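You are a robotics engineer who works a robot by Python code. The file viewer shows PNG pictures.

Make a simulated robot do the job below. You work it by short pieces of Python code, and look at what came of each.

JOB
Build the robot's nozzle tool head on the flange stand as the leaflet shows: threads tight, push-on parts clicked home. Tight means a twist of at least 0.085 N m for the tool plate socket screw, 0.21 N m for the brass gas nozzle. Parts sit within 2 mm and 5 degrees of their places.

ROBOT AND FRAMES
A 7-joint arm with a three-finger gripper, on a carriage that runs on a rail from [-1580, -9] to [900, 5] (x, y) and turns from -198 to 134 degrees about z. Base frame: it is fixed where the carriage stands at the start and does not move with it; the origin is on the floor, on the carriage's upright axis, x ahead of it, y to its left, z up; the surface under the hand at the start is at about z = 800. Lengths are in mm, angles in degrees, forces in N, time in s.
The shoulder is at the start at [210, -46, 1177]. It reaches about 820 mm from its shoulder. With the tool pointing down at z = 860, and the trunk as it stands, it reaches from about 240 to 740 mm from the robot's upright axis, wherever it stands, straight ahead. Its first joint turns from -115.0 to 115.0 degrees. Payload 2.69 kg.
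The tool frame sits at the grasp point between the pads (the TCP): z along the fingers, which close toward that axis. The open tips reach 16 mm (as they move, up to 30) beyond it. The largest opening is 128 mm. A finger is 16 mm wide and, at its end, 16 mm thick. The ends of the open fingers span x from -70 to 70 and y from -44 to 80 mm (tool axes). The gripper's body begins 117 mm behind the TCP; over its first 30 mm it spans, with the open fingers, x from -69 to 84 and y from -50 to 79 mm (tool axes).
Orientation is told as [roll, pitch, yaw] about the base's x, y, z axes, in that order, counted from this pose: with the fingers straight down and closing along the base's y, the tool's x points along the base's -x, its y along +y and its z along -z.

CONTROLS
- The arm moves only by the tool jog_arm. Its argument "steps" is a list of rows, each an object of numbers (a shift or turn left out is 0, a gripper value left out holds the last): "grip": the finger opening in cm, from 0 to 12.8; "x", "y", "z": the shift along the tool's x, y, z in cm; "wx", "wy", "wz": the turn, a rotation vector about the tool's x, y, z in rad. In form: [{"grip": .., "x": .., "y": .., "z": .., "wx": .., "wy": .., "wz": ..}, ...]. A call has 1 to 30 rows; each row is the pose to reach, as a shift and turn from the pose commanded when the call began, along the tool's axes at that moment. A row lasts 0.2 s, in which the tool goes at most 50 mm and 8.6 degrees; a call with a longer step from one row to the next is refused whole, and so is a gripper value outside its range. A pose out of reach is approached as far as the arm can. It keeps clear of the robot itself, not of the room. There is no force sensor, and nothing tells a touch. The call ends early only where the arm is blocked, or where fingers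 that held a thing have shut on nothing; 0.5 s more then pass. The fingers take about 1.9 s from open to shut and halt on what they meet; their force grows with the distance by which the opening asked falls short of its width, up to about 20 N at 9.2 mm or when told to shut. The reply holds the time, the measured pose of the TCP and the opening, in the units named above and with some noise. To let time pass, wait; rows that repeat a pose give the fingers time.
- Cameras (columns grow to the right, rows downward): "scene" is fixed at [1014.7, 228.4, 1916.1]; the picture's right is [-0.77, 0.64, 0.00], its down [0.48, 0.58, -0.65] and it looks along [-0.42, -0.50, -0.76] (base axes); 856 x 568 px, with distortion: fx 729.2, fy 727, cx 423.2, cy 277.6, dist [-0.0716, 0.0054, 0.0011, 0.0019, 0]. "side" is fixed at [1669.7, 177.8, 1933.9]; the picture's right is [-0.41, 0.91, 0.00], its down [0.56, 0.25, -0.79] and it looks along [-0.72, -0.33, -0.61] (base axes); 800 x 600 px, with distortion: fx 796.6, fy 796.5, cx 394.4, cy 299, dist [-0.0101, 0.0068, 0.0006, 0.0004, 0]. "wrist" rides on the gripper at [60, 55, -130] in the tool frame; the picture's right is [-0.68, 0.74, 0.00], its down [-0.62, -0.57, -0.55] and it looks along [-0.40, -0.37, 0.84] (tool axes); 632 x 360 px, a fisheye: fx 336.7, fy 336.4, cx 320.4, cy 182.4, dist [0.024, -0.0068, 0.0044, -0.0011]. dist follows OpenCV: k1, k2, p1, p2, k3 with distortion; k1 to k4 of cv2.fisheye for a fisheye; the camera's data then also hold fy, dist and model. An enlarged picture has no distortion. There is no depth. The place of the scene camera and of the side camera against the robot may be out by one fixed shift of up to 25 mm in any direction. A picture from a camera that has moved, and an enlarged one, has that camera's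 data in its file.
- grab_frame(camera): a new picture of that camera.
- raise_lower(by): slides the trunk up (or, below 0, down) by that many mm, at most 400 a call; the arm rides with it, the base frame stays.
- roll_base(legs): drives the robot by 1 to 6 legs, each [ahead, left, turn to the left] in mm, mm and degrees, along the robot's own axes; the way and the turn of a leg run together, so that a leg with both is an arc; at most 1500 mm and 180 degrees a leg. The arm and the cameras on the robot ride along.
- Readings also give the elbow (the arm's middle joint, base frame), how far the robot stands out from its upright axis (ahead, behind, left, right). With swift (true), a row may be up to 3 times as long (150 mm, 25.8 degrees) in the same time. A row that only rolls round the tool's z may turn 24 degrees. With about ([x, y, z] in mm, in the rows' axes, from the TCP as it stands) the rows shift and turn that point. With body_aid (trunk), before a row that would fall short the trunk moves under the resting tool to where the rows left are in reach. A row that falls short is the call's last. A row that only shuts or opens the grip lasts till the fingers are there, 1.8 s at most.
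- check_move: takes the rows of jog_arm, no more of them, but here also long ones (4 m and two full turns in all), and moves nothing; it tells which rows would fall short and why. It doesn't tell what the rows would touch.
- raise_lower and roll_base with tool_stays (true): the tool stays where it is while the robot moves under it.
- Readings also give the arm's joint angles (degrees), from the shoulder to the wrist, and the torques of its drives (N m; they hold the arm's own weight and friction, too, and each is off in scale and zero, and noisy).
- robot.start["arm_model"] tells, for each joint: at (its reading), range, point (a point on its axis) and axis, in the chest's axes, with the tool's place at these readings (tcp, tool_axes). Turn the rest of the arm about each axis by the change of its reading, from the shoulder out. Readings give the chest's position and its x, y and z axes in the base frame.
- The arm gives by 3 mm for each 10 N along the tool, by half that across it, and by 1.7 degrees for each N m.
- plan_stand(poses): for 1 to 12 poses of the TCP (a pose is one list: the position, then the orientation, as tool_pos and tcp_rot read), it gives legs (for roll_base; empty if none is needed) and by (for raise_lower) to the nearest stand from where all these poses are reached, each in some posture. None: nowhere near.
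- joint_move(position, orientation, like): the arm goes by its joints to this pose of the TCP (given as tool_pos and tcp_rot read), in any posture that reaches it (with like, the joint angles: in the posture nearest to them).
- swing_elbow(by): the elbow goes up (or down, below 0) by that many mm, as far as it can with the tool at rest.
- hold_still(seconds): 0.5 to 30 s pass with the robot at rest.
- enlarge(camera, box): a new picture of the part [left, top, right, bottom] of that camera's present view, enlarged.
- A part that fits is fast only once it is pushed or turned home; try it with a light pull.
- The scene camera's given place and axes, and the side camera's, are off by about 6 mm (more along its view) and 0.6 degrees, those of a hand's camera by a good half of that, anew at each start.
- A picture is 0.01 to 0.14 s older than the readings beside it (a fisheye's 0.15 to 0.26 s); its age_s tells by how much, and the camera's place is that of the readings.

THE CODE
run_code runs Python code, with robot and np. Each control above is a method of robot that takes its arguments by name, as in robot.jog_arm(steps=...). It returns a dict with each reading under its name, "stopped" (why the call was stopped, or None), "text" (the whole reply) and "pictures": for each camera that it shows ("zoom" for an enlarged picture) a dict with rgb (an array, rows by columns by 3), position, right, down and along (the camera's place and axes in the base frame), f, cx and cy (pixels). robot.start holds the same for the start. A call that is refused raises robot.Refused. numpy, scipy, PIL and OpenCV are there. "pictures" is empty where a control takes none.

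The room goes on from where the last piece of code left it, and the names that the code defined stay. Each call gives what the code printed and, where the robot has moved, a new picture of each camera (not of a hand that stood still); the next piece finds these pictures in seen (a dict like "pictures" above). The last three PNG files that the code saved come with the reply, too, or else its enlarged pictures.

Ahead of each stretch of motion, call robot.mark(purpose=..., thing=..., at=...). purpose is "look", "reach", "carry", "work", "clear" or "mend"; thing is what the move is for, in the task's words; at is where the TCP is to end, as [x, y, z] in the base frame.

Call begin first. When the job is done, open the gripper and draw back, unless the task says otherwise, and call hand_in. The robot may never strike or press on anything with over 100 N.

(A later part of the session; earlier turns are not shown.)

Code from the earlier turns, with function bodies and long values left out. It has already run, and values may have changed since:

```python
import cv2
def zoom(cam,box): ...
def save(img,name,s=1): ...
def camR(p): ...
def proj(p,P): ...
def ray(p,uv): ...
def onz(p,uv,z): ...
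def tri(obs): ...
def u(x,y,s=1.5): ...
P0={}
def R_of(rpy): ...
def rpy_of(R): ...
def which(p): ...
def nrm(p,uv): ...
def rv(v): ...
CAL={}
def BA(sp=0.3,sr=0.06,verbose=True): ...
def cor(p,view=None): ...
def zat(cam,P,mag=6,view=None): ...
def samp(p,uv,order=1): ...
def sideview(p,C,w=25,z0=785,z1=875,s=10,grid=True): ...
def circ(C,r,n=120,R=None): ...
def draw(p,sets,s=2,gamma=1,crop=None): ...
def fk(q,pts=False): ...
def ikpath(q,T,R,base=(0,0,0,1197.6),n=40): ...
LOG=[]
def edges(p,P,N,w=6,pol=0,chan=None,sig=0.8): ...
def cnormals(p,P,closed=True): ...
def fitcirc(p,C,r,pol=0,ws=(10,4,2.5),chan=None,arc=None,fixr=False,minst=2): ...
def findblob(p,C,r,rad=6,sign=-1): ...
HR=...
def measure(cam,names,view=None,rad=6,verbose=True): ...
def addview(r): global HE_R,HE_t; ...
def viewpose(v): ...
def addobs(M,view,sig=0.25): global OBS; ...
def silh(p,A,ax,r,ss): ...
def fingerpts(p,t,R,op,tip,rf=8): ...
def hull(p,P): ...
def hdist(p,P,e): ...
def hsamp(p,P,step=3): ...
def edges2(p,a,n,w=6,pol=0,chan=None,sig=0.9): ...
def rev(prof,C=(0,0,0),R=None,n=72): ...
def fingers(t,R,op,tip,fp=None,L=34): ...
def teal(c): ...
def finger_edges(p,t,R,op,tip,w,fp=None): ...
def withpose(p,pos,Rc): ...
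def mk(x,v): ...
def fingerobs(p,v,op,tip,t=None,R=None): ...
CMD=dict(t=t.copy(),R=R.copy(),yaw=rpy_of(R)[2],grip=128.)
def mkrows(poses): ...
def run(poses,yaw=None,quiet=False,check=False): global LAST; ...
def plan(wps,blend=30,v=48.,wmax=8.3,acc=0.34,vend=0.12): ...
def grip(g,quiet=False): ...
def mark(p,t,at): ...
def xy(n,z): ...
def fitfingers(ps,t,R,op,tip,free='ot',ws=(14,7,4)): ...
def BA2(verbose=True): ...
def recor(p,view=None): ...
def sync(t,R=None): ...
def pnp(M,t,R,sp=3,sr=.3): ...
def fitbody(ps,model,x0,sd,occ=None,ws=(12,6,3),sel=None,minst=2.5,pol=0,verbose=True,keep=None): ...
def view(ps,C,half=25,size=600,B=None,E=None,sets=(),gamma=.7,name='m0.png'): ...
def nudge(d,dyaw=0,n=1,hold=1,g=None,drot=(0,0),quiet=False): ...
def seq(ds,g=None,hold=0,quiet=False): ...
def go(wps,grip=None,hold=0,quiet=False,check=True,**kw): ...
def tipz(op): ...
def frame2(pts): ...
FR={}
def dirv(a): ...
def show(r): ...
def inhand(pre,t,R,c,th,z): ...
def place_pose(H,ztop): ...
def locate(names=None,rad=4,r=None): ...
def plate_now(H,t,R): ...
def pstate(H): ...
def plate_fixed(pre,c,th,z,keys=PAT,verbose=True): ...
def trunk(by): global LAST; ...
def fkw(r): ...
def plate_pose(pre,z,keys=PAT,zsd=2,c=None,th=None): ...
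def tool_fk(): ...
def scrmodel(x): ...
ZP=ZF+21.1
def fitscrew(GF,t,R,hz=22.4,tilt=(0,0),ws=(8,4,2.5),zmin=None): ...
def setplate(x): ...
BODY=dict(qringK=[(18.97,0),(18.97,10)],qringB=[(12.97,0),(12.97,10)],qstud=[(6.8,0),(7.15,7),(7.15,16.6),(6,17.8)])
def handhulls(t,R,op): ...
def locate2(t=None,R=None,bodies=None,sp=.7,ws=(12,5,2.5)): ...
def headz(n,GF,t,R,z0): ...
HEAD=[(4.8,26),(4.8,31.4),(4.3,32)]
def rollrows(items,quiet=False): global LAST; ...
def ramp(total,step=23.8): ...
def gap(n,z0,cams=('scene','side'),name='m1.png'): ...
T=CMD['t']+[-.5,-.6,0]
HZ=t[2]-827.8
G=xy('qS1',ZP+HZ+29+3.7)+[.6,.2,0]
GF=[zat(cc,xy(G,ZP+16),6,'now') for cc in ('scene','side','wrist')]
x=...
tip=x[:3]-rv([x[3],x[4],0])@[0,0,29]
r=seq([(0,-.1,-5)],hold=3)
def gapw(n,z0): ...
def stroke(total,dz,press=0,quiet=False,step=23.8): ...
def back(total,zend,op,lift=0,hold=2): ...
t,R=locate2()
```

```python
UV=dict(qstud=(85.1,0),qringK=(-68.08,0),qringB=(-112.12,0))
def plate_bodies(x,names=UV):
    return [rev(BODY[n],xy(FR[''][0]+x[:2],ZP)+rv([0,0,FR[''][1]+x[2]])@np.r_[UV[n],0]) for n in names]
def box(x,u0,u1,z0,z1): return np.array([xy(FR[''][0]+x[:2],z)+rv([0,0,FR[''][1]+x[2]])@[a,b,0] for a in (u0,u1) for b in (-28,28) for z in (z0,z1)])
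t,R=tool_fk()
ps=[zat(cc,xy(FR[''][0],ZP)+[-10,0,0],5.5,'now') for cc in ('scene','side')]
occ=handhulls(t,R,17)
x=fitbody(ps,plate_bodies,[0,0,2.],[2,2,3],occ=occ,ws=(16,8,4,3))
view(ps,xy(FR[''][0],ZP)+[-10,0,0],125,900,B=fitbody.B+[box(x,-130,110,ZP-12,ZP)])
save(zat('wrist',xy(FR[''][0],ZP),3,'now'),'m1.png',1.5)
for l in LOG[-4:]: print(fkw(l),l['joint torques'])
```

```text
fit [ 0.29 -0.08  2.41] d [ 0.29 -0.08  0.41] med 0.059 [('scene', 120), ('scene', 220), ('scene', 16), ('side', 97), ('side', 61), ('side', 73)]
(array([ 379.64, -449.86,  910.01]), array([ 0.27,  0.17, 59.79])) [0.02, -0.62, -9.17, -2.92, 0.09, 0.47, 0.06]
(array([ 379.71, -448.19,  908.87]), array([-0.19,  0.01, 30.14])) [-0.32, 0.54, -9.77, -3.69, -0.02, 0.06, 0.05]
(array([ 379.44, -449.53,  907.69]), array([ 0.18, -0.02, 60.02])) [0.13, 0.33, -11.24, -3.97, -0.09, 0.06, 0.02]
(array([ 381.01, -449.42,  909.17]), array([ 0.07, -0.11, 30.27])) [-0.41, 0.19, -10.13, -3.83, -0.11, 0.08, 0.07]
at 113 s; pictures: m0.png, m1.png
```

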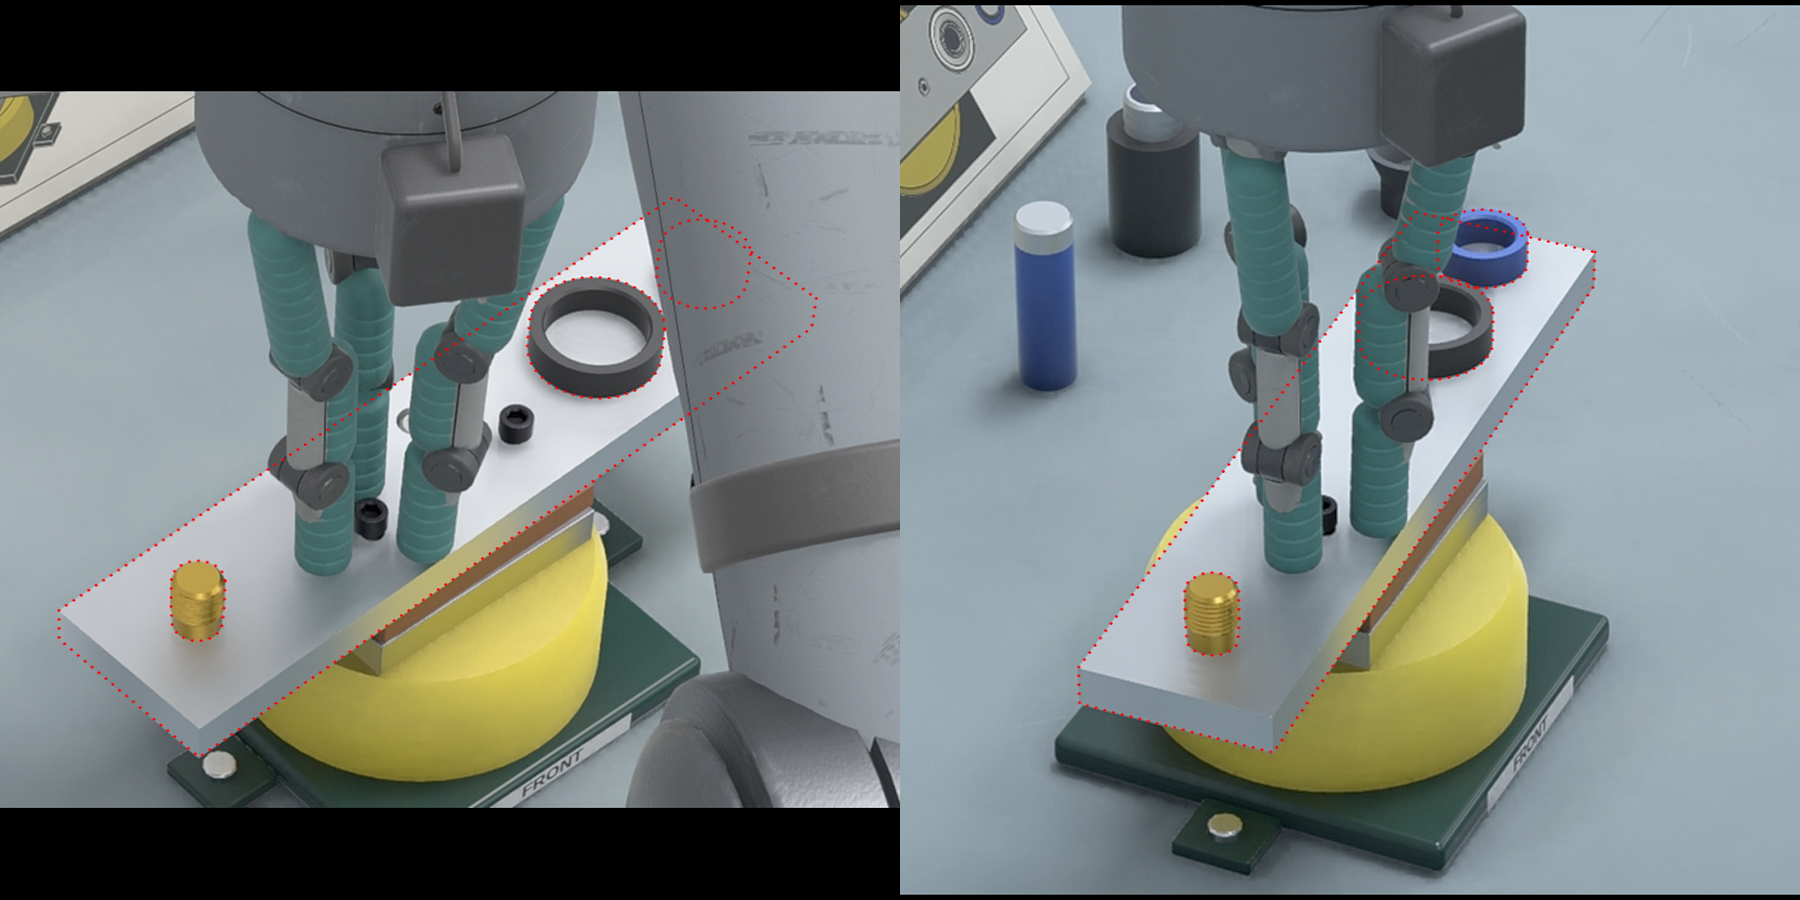

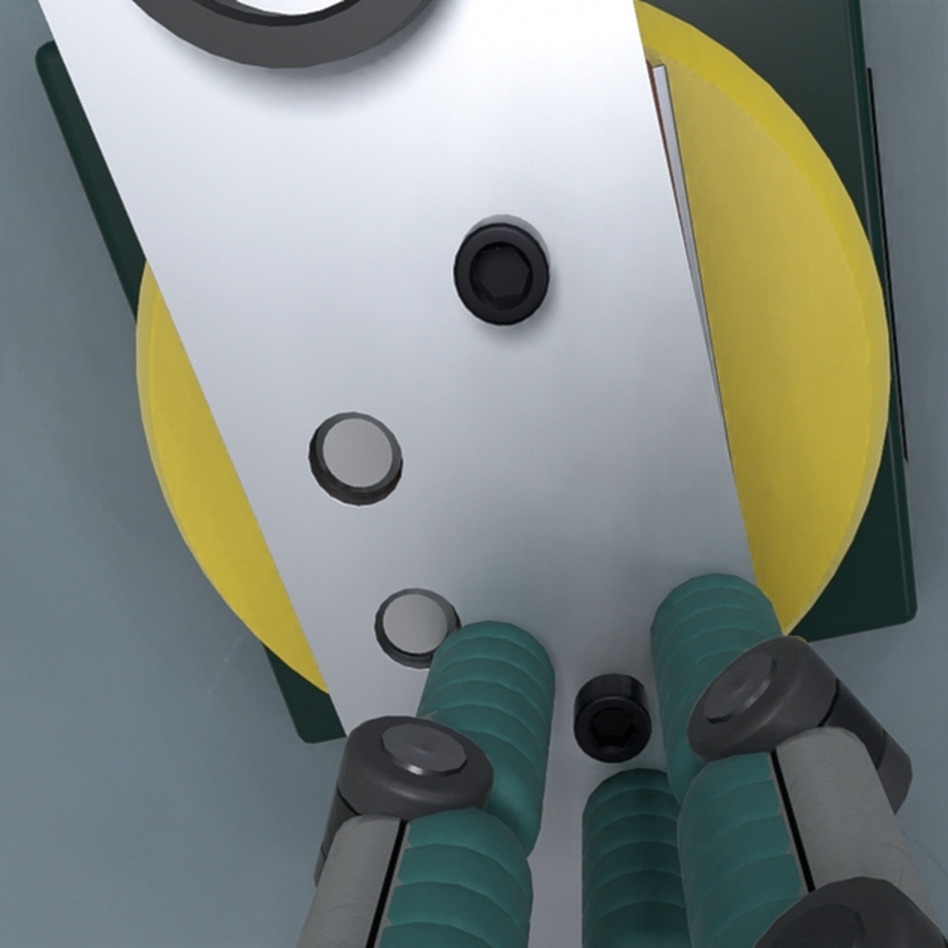

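```python
def back(total,zend,op,lift=3,hold=2):
    dz=zend-CMD['t'][2]; A=ramp(total)
    it=[(0,(0,0,0),op),(0,(0,0,dz+lift),None)]+[(-a,(0,0,dz+lift),None) for a in A]+[(-total,(0,0,dz),None)]
    return rollrows(it+[it[-1]]*hold,True)
def zfix(op=None):
    t,R=tool_fk(); op=op or LAST['opening']
    ps=[zat(cc,t+R@[0,0,20],6,'now') for cc in ('scene','side')]
    b=fitfingers(ps,t-[.7,.3,0],R,op,tipz(op),'po',ws=(8,4,3)); t2=b[0][0]; CAL['tools']['now']=(t2,R)
    print('fingers',t2,'fk diff',t2-t,'err',t2-CMD['t'],'tips over plate (shut) %.2f'%(t2[2]-27.5-ZP),b[2]); return t2,R
def platenow(x0=(0,0,1.),show_=False):
    t,R=CAL['tools']['now']; ps=[zat(cc,xy(FR[''][0],ZP)+[-10,0,0],5.5,'now') for cc in ('scene','side')]
    x=fitbody(ps,plate_bodies,x0,[2,2,3],occ=handhulls(t,R,LAST['opening']),ws=(24,16,8,4,3),verbose=False); print('plate',x)
    if show_: view(ps,xy(FR[''][0],ZP)+[-10,0,0],125,900,B=fitbody.B+[box(x,-130,110,ZP-12,ZP)],name='m1.png')
    return x
t,R=zfix()
stroke(330,-.5); back(270,910.2,15,lift=3); t,R=zfix(); gapw('qS1',1.3); platenow((0,0,2.4))
```

```text
fingers [ 380.14 -449.97  909.55] fk diff [-0.87 -0.55  0.38] err [ 0.12 -0.55 -0.35] tips over plate (shut) 1.80 201
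t 116.8 fk [ 379.82 -449.25  909.84] [-0.11  0.07 59.78] rd [379.7, -449.8, 908.4] open 9.4 stopped None
   q [4.8, 97.8, 52.0, 85.5, -12.8, 49.4, 169.3] tq [-0.25, 0.13, -10.7, -3.58, -0.07, 0.16, 0.05] chest z 1187.2 [0.0, -350.0]
fingers [ 378.94 -450.51  909.11] fk diff [0.11 0.3  0.52] err [-1.08 -1.09 -1.09] tips over plate (shut) 1.36 223
qS1 gap wrist 1.38 scene 1.38 (0) tips over plate 1.36
plate [ 0.28 -0.06  2.38]
at 121 s; pictures: scene, wrist, side, m0.png
```

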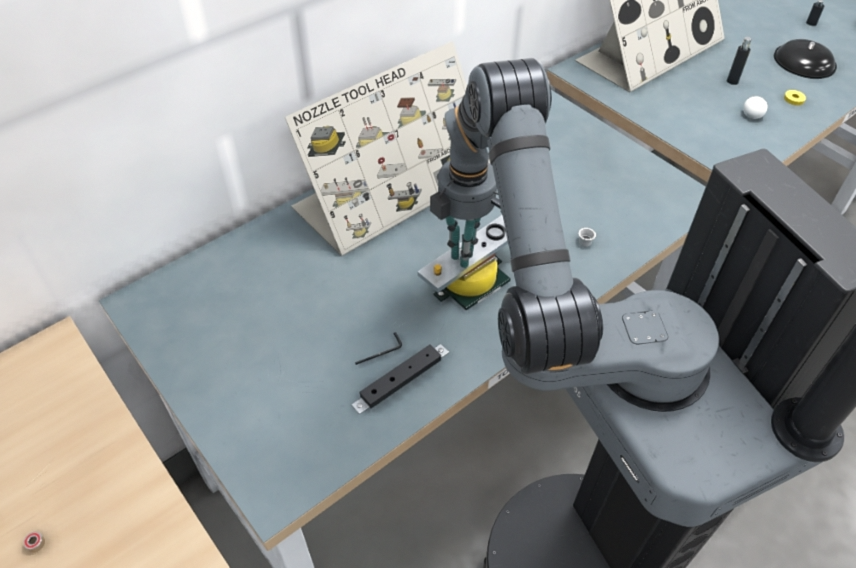

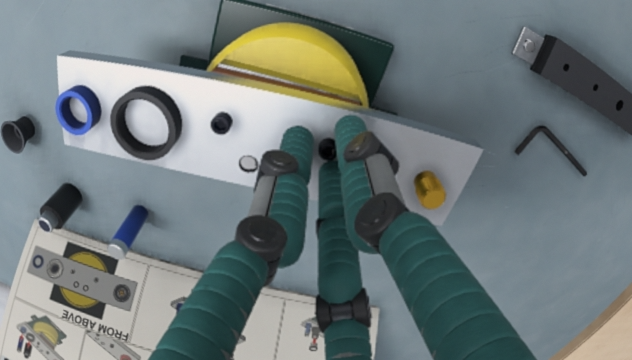

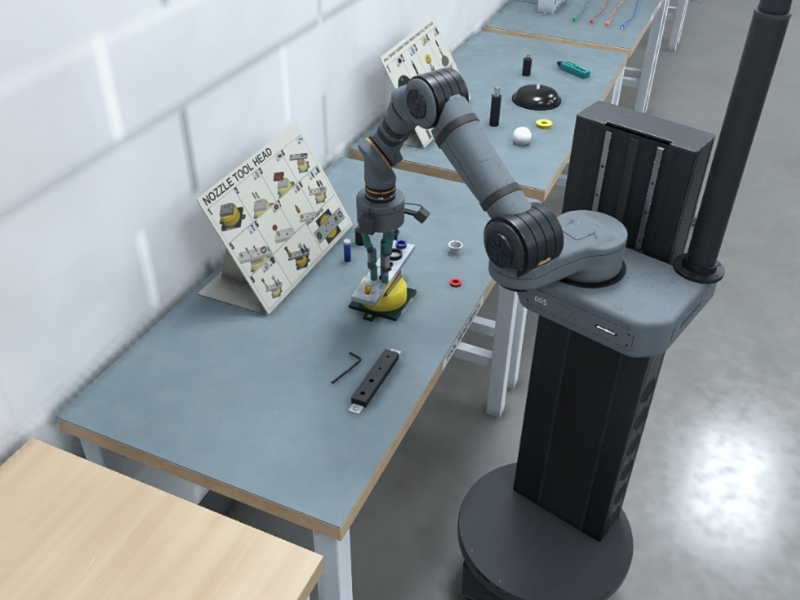

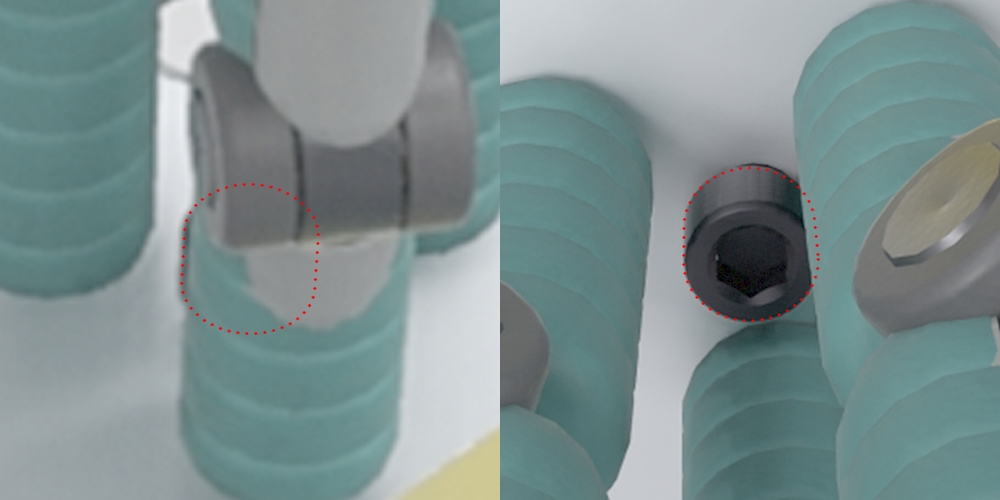

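```python
stroke(270,0.2)
c,th=FR['']; G=xy(c,890.5)+27*dirv(th)+11.9*dirv(th+90)+[.6,.6,0]
mark('mend','tool plate and spacer, turned 2 degrees in their play',G)
r=run([(CMD['t'],CMD['R'],15),(xy(CMD['t'],917),CMD['R'],None),(xy(G,917),R_of([0,0,-299.5]),None),(xy(G,917),R_of([0,0,-299.5]),102)],yaw=-299.5)
r=go([(G,None,None)],v=20,grip=0)
t,R=tool_fk(); x=platenow((0,0,.3),True)
```

```text
t 124.4 fk [ 379.28 -449.34  911.45] [-0.04 -0.02 59.95] rd [378.1, -449.8, 908.5] open 9.9 stopped None
   q [4.6, 98.0, 52.0, 85.0, -13.1, 50.1, 169.0] tq [-0.03, -0.13, -11.78, -4.71, 0.05, 0.05, 0.06] chest z 1186.4 [0.0, -350.0]
t 126.7 fk [ 378.99 -445.46  919.12] [-0.09 -0.02 60.33] rd [378.2, -444.3, 917.3] open 102.6 stopped None
   q [4.3, 98.6, 50.6, 85.9, -13.2, 50.7, 168.1] tq [0.09, 0.06, -10.85, -4.14, -0.04, 0.07, 0.04] chest z 1186.5 [0.0, -340.0]
   cmd [ 379.86 -445.45  917.  ] err [-1.66  1.15  0.3 ]
t 129.1 fk [ 378.28 -444.67  891.21] [-0.1   0.18 60.3 ] rd [378.5, -445.3, 887.9] open 78.7 stopped None
   q [3.7, 99.3, 54.4, 85.7, -11.9, 46.2, 169.3] tq [0.06, 0.25, -11.25, -4.16, -0.11, 0.21, -0.07] chest z 1186.5 [0.0, -350.0]
   cmd [ 379.86 -445.45  890.5 ] err [-1.36  0.15 -2.6 ]
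plate [-0.02  0.52  0.01]
at 129 s; pictures: scene, wrist, side, m1.png
```

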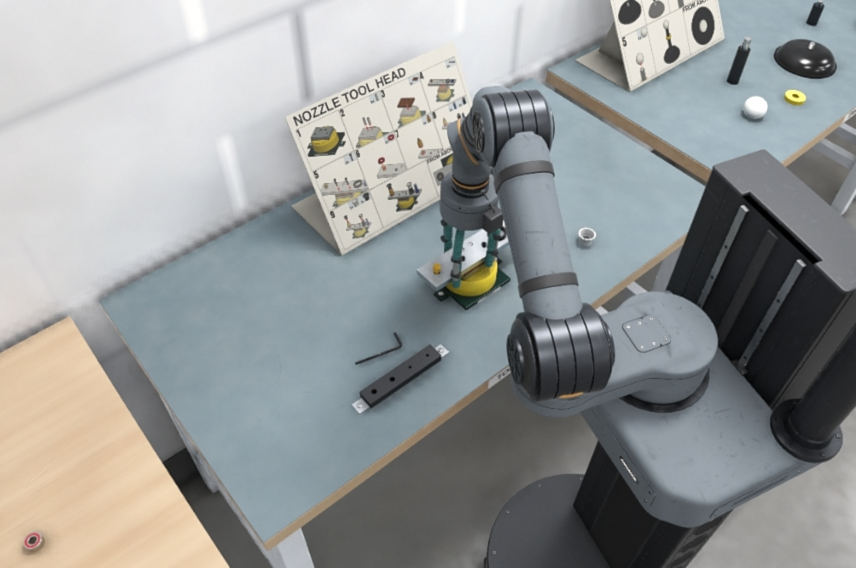

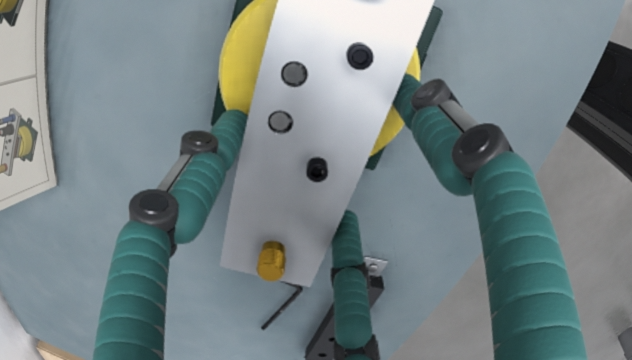

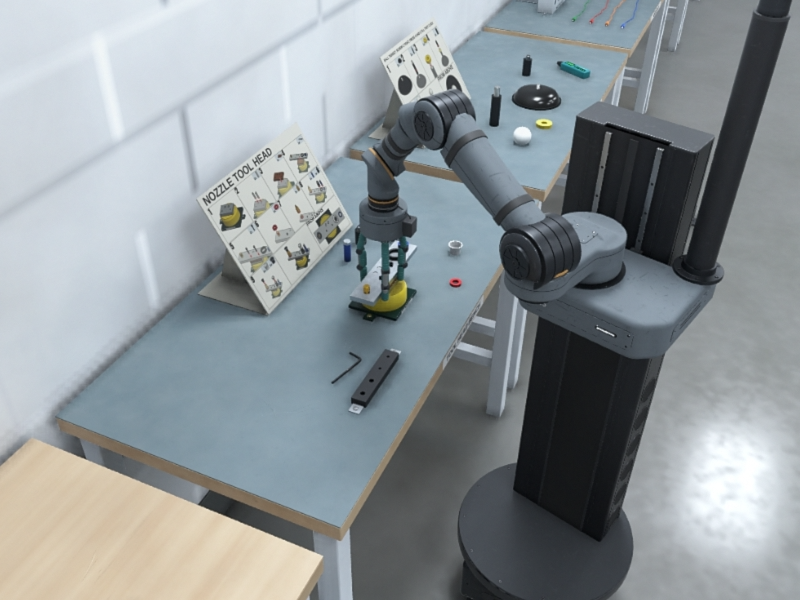

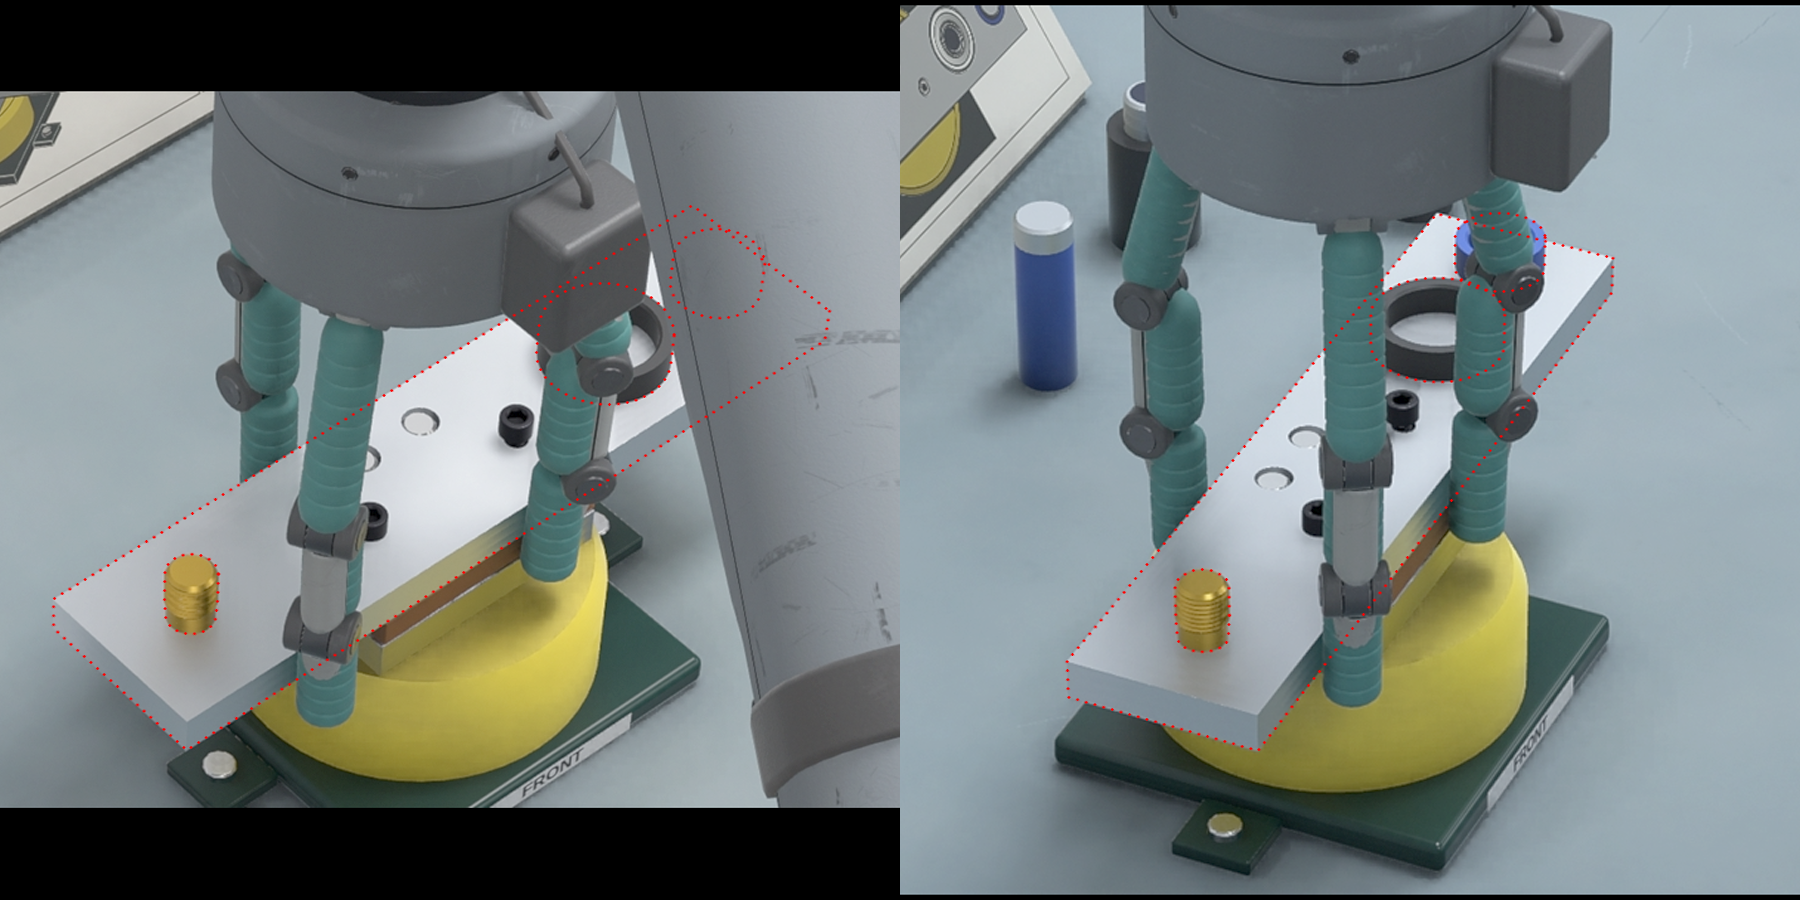

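```python
def fkw(r):
    T,R=fk(r['joint angles']); Rb=np.array(r['chest axes']).T
    T=Rb@T+[375.0,2.0,r['chest position'][2]]; T[2]=.6*T[2]+.4*r['tool_pos'][2]
    return T,rpy_of(Rb@R)
def zfix(op=None):
    t,R=tool_fk(); op=op or LAST['opening']
    ps=[zat(cc,t+R@[0,0,20],6,'now') for cc in ('scene','side')]
    b=fitfingers(ps,t,R,op,tipz(op),'po',ws=(8,4,3)); t2=b[0][0]; CAL['tools']['now']=(t2,R)
    print('fingers',t2,'fk diff',t2-t,'err',t2-CMD['t'],'tips over plate (shut) %.2f'%(t2[2]-27.5-ZP),b[2]); return t2,R
BIAS=np.array([-.7,-.55,0])
G=xy('S1',920)-BIAS
mark('reach','second tool plate socket screw',xy(G,909))
Rr=R_of([0,0,-300])
r=run([(CMD['t'],CMD['R'],94),(xy(CMD['t'],902),CMD['R'],None),(xy(CMD['t'],918),CMD['R'],None),(G,Rr,None),(G,Rr,50)],yaw=-300,quiet=True)
A=ramp(330); dz=910.1-920
r=rollrows([(-a,(0,0,min(0,-6.5*(i-4)/(len(A)-5))),16 if i==0 else None) for i,a in enumerate(A)]+[(-330,(0,0,dz),None)]*3)
t,R=zfix(); gapw('qS1',.6); x=platenow((0,.5,0))
```

```text
t 135.4 fk [ 380.94 -450.57  909.2 ] [-0.05 -0.15 30.16] rd [380.9, -451.3, 909.0] open 15.9 stopped None
   q [20.9, 81.4, 45.9, 100.7, -9.8, 38.9, -157.9] tq [-0.13, 0.55, -9.83, -3.35, 0.02, 0.04, 0.05] chest z 1189.8 [330.0, -20.0]
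fingers [ 381.09 -450.73  909.26] fk diff [ 0.15 -0.16  0.06] err [ 1.08 -1.34 -0.84] tips over plate (shut) 1.51 193
qS1 gap wrist 0.52 scene 0.30 (52) tips over plate 1.51
plate [-0.02  0.54  0.05]
at 135 s; pictures: scene, wrist, side, m0.png
```

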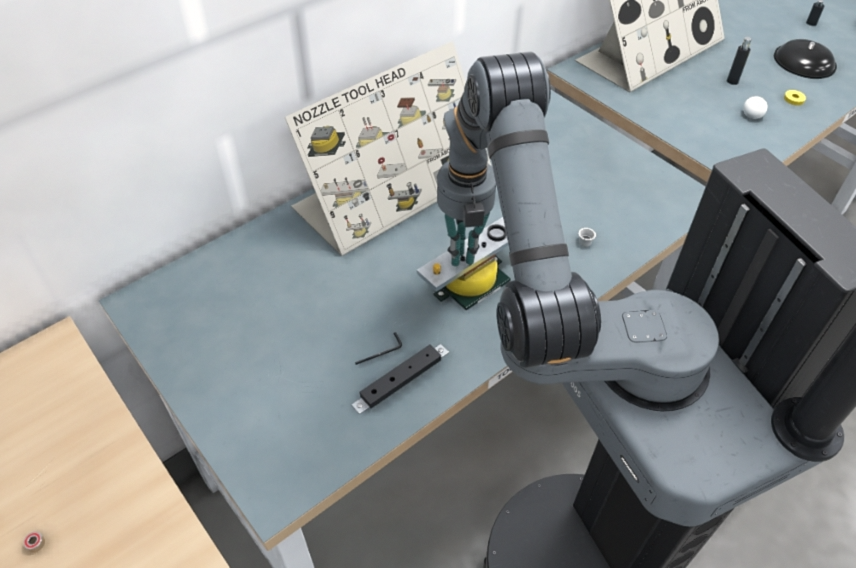

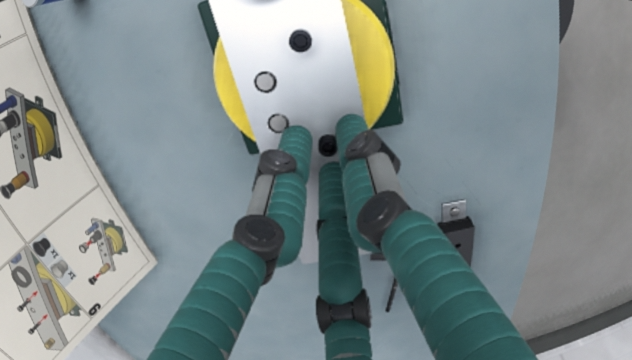

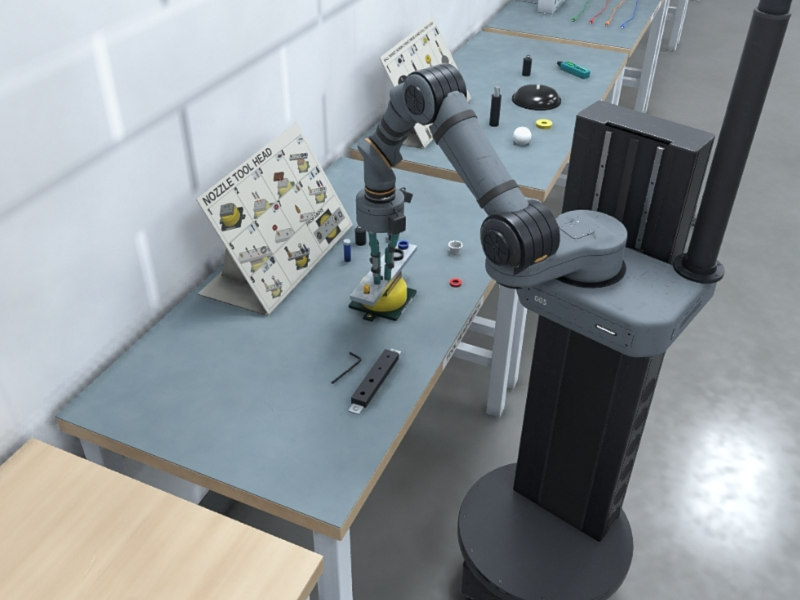

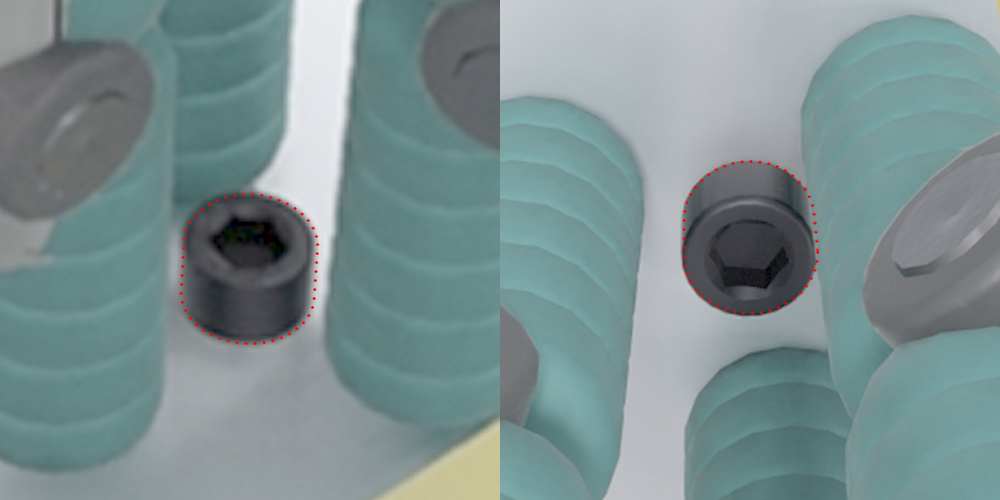

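```python
print('idle tq7',np.mean([l['joint torques'][6] for l in LOG]),np.std([l['joint torques'][6] for l in LOG]))
mark('work','second tool plate socket screw',xy('S1',909))
r=stroke(150,0)
def turn(a,dz=0,step=15):
    n=int(np.ceil(a/step)); return rollrows([(a*(k+1)/n,(0,0,dz*(k+1)/n),None) for k in range(n)])
while r['joint torques'][6]<.17 and CMD['yaw']>-299:
    r=turn(45)
t,R=tool_fk(); x=platenow((0,.5,0))
save(zat('wrist',P0['qS1']+[0,0,5],6,'now'),'m0.png')
```

```text
idle tq7 0.03142857142857143 0.037958086444532635
t 138.1 fk [ 379.2  -449.6   909.33] [  -0.18    0.23 -120.13] rd [379.0, -450.4, 909.9] open 10.2 stopped None
   q [13.9, 88.7, 48.7, 94.0, -11.6, 43.6, -8.8] tq [-1.11, 0.46, -11.17, -3.16, 0.37, 0.51, 0.05] chest z 1190.0 [180.0, -170.0]
t 139.1 fk [ 378.73 -449.67  908.81] [  -0.06   -0.06 -165.02] rd [379.3, -450.1, 910.0] open 9.5 stopped None
   q [9.9, 92.8, 49.8, 90.4, -12.2, 46.3, 35.1] tq [-0.64, 0.31, -10.41, -3.33, 0.36, 0.56, 0.05] chest z 1186.0 [140.0, -210.0]
t 140.0 fk [ 379.02 -449.24  908.51] [ -0.21  -0.04 149.96] rd [379.2, -450.2, 909.9] open 9.5 stopped None
   q [8.4, 94.3, 50.6, 88.7, -12.5, 47.6, 79.7] tq [-0.66, 0.14, -10.64, -3.93, 0.14, 0.14, 0.12] chest z 1186.2 [90.0, -260.0]
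t 141.0 fk [ 378.3  -449.69  908.82] [  0.11  -0.17 105.13] rd [379.1, -450.2, 909.9] open 10.4 stopped None
   q [6.8, 95.8, 51.2, 87.1, -13.0, 48.6, 124.5] tq [0.43, 0.09, -10.92, -4.3, -0.19, 0.13, 0.09] chest z 1186.2 [50.0, -300.0]
t 142.0 fk [ 379.43 -449.44  908.33] [-0.1  -0.03 59.98] rd [379.2, -450.0, 909.8] open 9.5 stopped None
   q [5.1, 97.5, 51.9, 85.7, -12.8, 49.4, 169.1] tq [0.23, 0.44, -10.52, -4.19, -0.17, 0.22, 0.08] chest z 1186.2 [0.0, -350.0]
plate [0.01 0.58 0.05]
at 142 s; pictures: scene, wrist, side, m0.png
```

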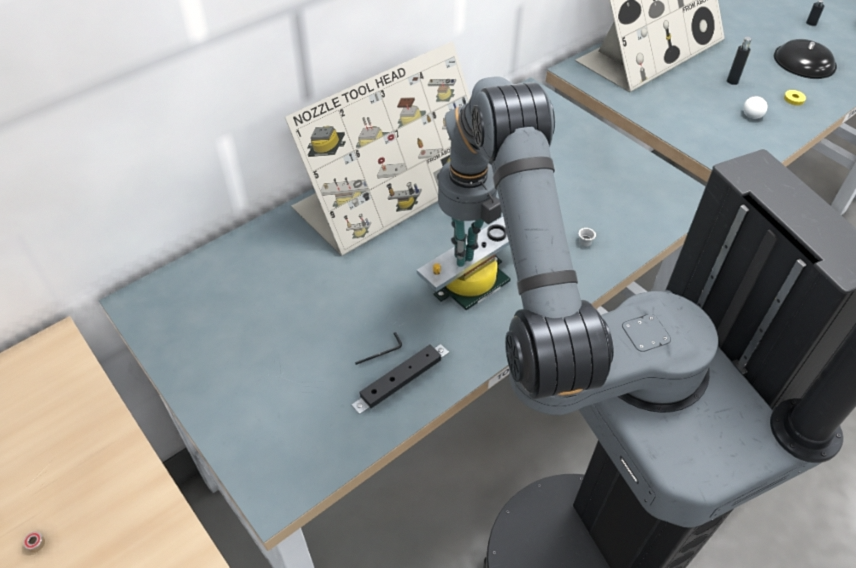

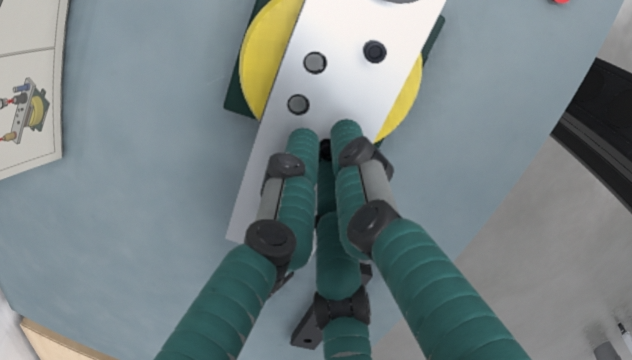

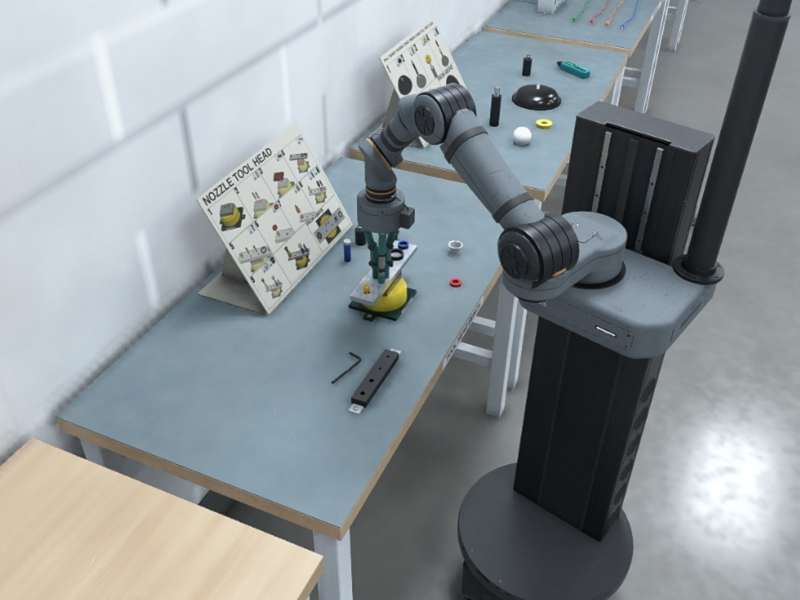

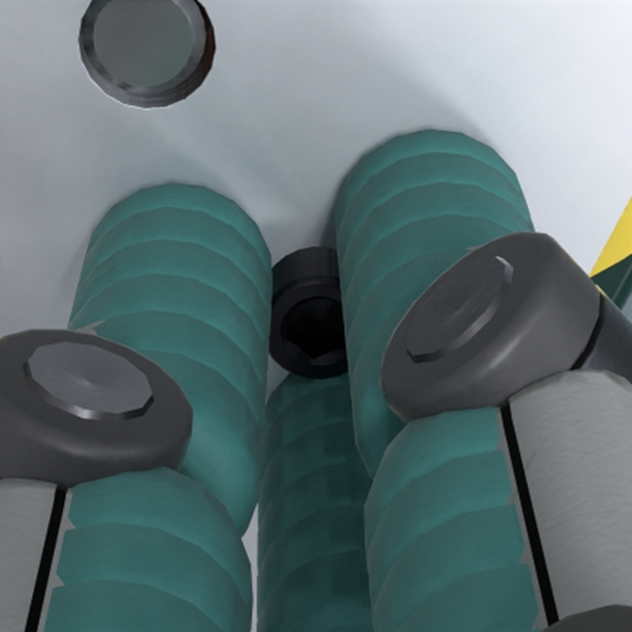

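```python
G=xy('S2',923)-BIAS
mark('reach','first tool plate socket screw',xy(G,910))
c0=CMD['t'].copy()
r=run([(c0,CMD['R'],16),(xy(c0,920),CMD['R'],None),(xy(c0+(G-c0)*.25,924),R_of([0,0,-292]),None),(xy(c0+(G-c0)*.75,924),R_of([0,0,-284]),None),(G,R_of([0,0,-276]),None)]+[(G,R_of([0,0,-276+23*k]),None) for k in range(1,7)],yaw=-138,quiet=True)
dz=910.9-923; A=np.r_[np.arange(1,8)*22.5,168]
r=rollrows([(-a,(0,0,0),None) for a in A]+[(-168,(0,0,dz*.7),None)]+[(-168,(0,0,dz),None)]*3)
P0['qS1']=xy('S1',ZP); P0['qS2']=xy('S2',ZP)
t,R=zfix(); gapw('qS2',3.1); x=platenow((0,.5,0)); gap('qS1',0.1)
```

```text
t 147.4 fk [ 323.84 -449.62  909.96] [ 0.1   0.04 29.92] rd [325.5, -450.0, 909.5] open 15.8 stopped None
   q [29.8, 79.0, 45.9, 99.4, -10.6, 40.3, -164.2] tq [-0.13, 0.28, -10.48, -3.26, -0.02, -0.03, 0.11] chest z 1187.2 [340.0, -10.0]
fingers [ 324.71 -449.45  909.73] fk diff [ 0.87  0.17 -0.23] err [-1.23  0.28 -1.17] tips over plate (shut) 1.98 181
qS2 gap wrist 2.88 scene 3.07 (21) tips over plate 1.98
plate [0.03 0.58 0.04]
fit [ 379.45 -449.95  880.4 ] d [ 0.14 -0.01  0.05] med 0.031 [('scene', 72), ('side', 60)]
qS1 gap under head 0.15
at 147 s; pictures: scene, wrist, side, m0.png, m1.png
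```

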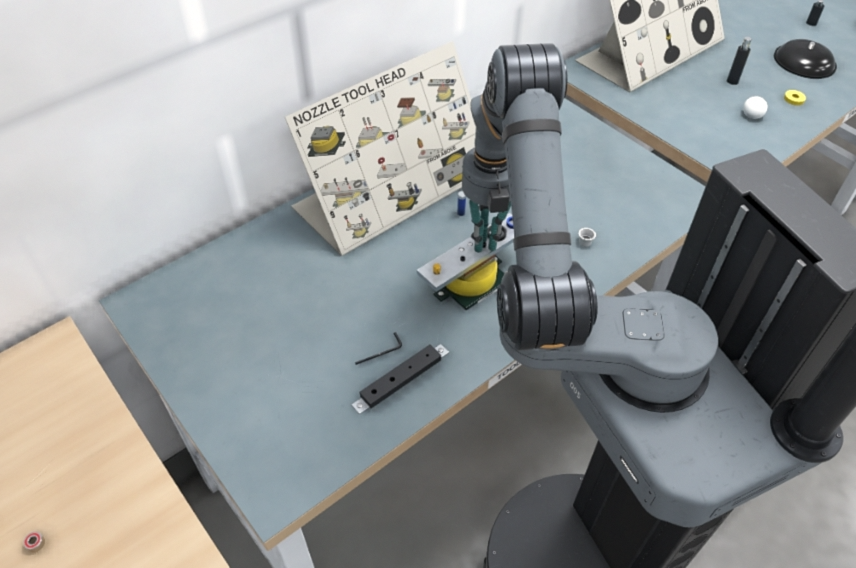

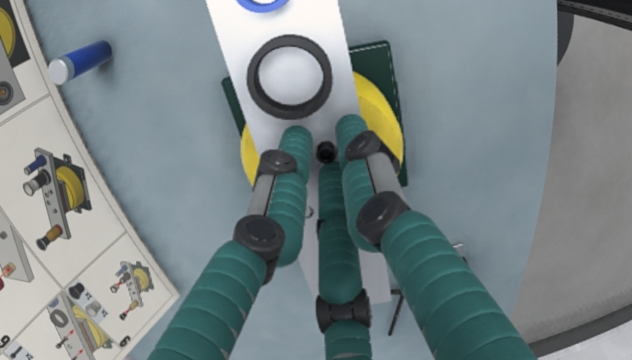

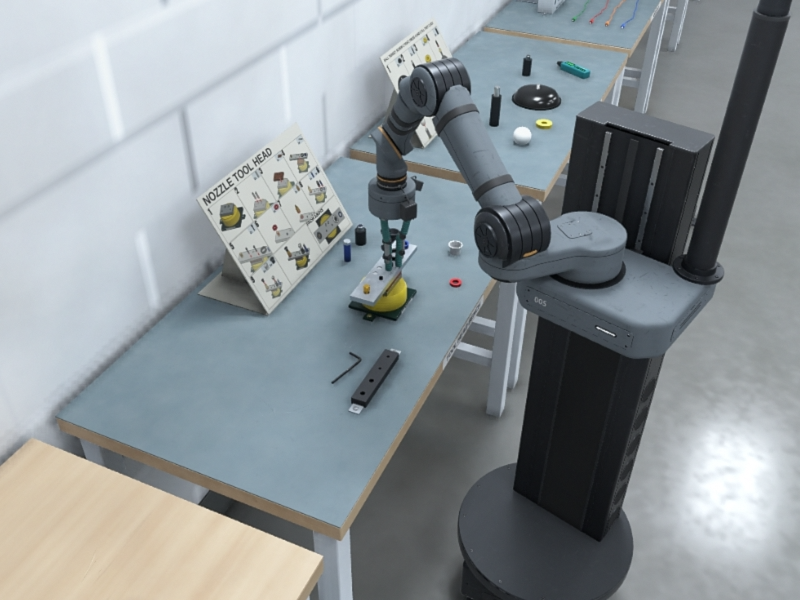

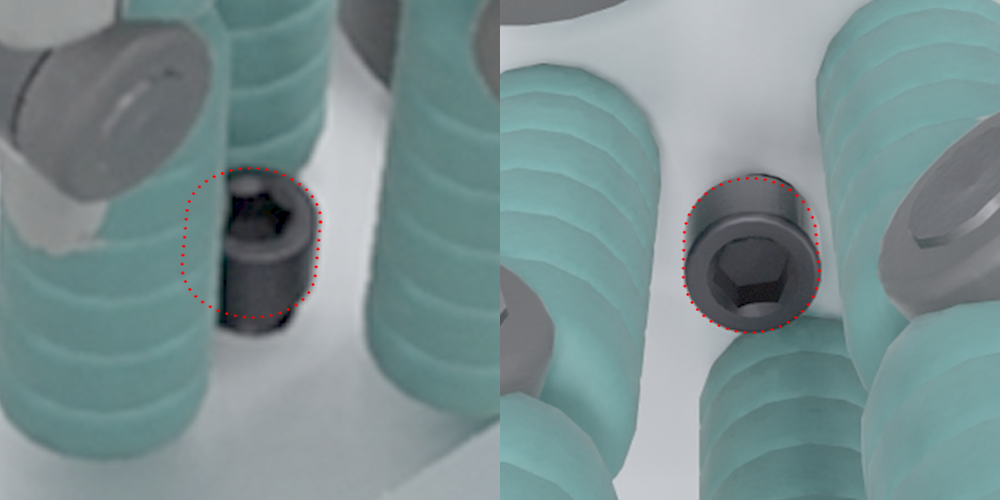

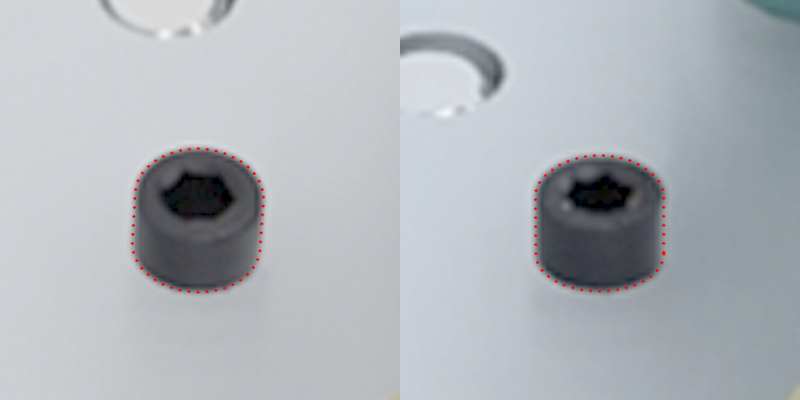

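```python
def back(total,zend,op,lift=3,hold=2):
    dz=zend-CMD['t'][2]; A=ramp(total)
    it=[(0,(0,0,0),op),(0,(0,0,dz+lift),None)]+[(-a,(0,0,dz+lift),None) for a in A]+([(-total,(0,0,dz+lift*.25),None)] if lift>6 else [])+[(-total,(0,0,dz),None)]
    return rollrows(it+[it[-1]]*hold,True)
mark('work','first tool plate socket screw',xy('S2',909))
for z,g0 in ((910.9,2.2),(910.6,1.3),(910.3,.4)):
    stroke(330,-.4); back(330,z,15,lift=12,hold=1); t,R=zfix(); gapw('qS2',g0); x=platenow((0,.5,0))
    if abs(x[2])>.6: break
```

```text
t 152.1 fk [ 324.82 -449.72  908.72] [ 0.09 -0.3  59.92] rd [326.6, -450.9, 908.9] open 9.5 stopped None
   q [11.5, 97.4, 54.2, 80.8, -14.1, 52.8, 162.1] tq [0.31, -0.3, -13.57, -6.25, -0.01, -0.25, -0.02] chest z 1189.1 [10.0, -340.0]
fingers [ 324.74 -450.55  910.99] fk diff [ 0.23 -0.07  0.31] err [-1.2  -0.82  0.09] tips over plate (shut) 3.24 161
qS2 gap wrist 1.88 scene 2.17 (25) tips over plate 3.24
plate [0.03 0.58 0.04]
t 161.4 fk [ 324.6  -450.35  909.55] [-0.06  0.14 59.69] rd [324.2, -449.3, 908.9] open 9.5 stopped None
   q [11.6, 97.4, 53.5, 81.5, -13.7, 52.3, 162.2] tq [-0.51, 0.27, -11.49, -4.51, 0.01, -0.07, 0.04] chest z 1187.3 [10.0, -340.0]
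fingers [ 323.85 -451.01  910.01] fk diff [ 0.59 -0.26 -0.31] err [-2.09 -1.28 -0.59] tips over plate (shut) 2.26 168
qS2 gap wrist -1.31 scene 1.26 (29) tips over plate 2.26
plate [0.03 0.58 0.04]
t 170.4 fk [ 325.29 -450.36  909.11] [-0.08  0.14 60.13] rd [325.7, -450.9, 910.2] open 9.6 stopped None
   q [10.9, 98.0, 54.0, 80.9, -13.7, 52.4, 161.8] tq [-0.29, -1.03, -13.55, -5.34, 0.46, 0.17, 0.05] chest z 1187.7 [10.0, -340.0]
fingers [ 325.22 -449.69  909.92] fk diff [-0.16 -0.22  1.21] err [-0.73  0.04 -0.38] tips over plate (shut) 2.17 179
qS2 gap wrist -0.02 scene 0.23 (36) tips over plate 2.17
plate [0.03 0.58 0.04]
at 176 s; pictures: scene, wrist, side, m0.png
```

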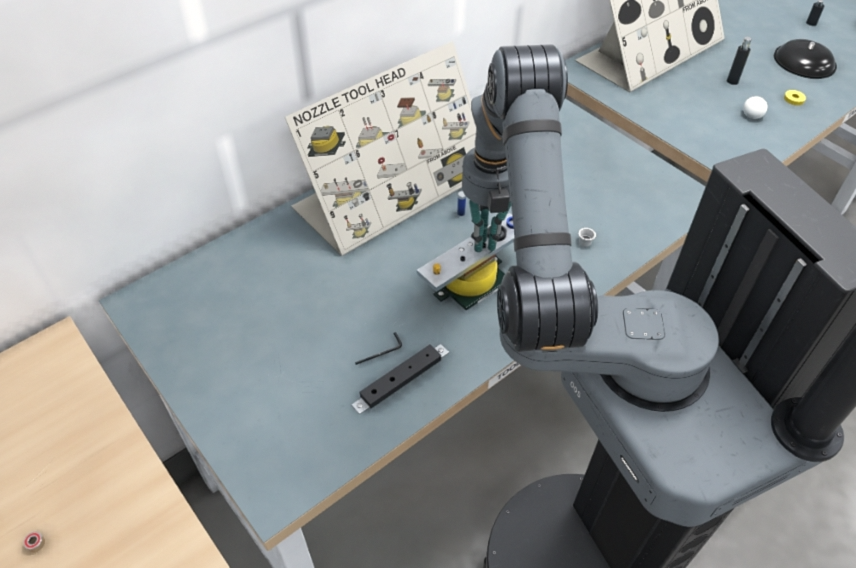

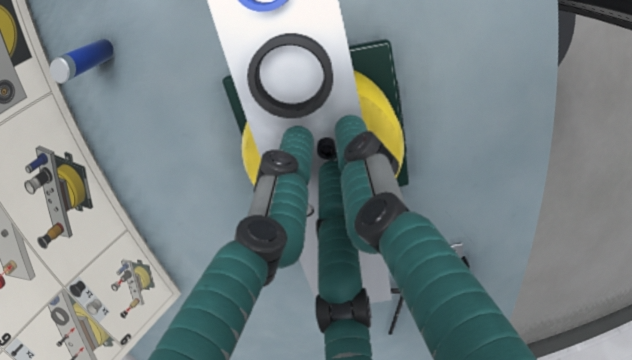

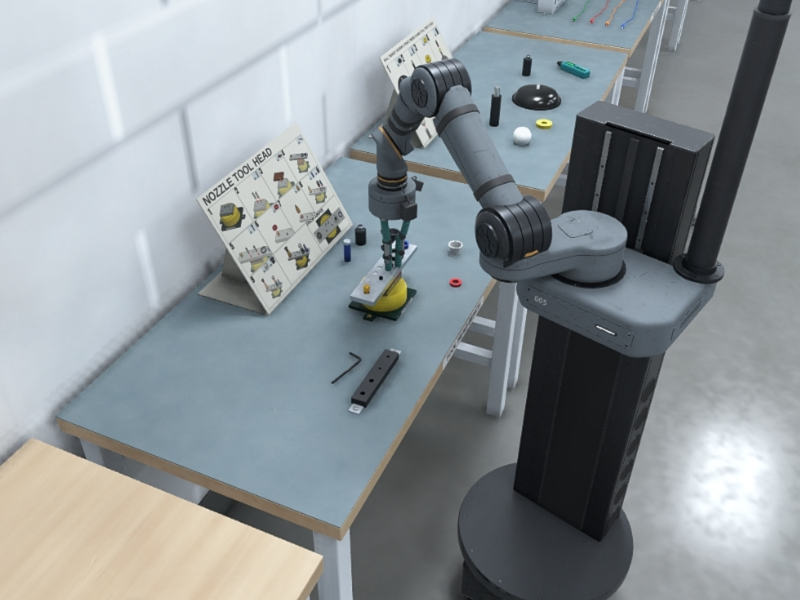

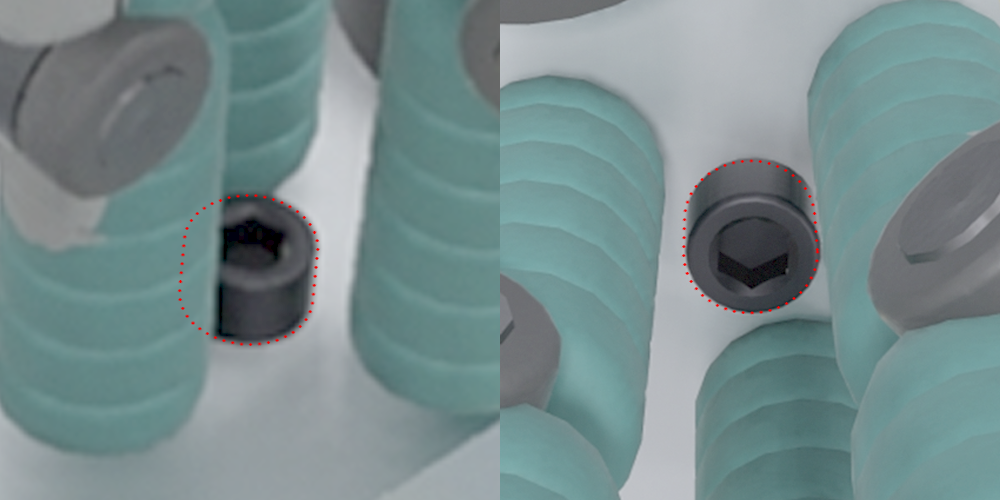

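```python
HEX=[]
def hexpic(n):
    t,R=tool_fk(); p=zat('wrist',t+R@[0,0,24],6,'now'); im=p['rgb'][246:386,246:386]; HEX.append(cv2.resize((255*(im/255)**.45).astype(np.uint8),None,fx=2.5,fy=2.5,interpolation=cv2.INTER_CUBIC))
hexpic('qS2')
r=stroke(180,-.2); hexpic('qS2')
r=turn(20,step=5); hexpic('qS2')
r=turn(4,step=1); hexpic('qS2')
r=turn(2,step=.5); hexpic('qS2')
save(np.hstack(HEX),'m0.png')
```

```text
t 178.3 fk [ 325.4  -450.39  908.27] [  -0.05    0.03 -149.97] rd [324.2, -451.2, 908.9] open 9.4 stopped None
   q [18.4, 90.6, 50.9, 88.5, -12.4, 47.3, 13.4] tq [0.63, 0.04, -10.83, -4.02, -0.03, 0.18, 0.07] chest z 1188.0 [160.0, -190.0]
t 179.5 fk [ 325.47 -450.13  908.5 ] [  -0.03    0.17 -169.82] rd [324.1, -451.2, 909.1] open 9.9 stopped None
   q [17.7, 91.4, 51.2, 87.7, -12.4, 48.0, 32.8] tq [-0.12, 0.42, -10.77, -4.33, 0.19, 0.02, 0.09] chest z 1188.0 [140.0, -210.0]
t 180.6 fk [ 325.62 -450.34  908.51] [  -0.09    0.08 -173.62] rd [324.1, -451.2, 909.0] open 9.9 stopped None
   q [17.5, 91.5, 51.3, 87.5, -12.6, 48.1, 36.8] tq [-0.63, 0.2, -10.34, -3.43, 0.24, 0.03, 0.13] chest z 1188.1 [130.0, -210.0]
t 181.5 fk [ 324.16 -450.03  908.45] [   0.06   -0.01 -175.69] rd [324.1, -451.2, 909.0] open 9.9 stopped None
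   q [17.4, 91.8, 51.3, 87.5, -12.5, 47.9, 38.7] tq [-0.45, 0.2, -10.03, -3.89, 0.16, 0.11, 0.14] chest z 1188.0 [130.0, -210.0]
at 182 s; pictures: scene, wrist, side, m0.png
```

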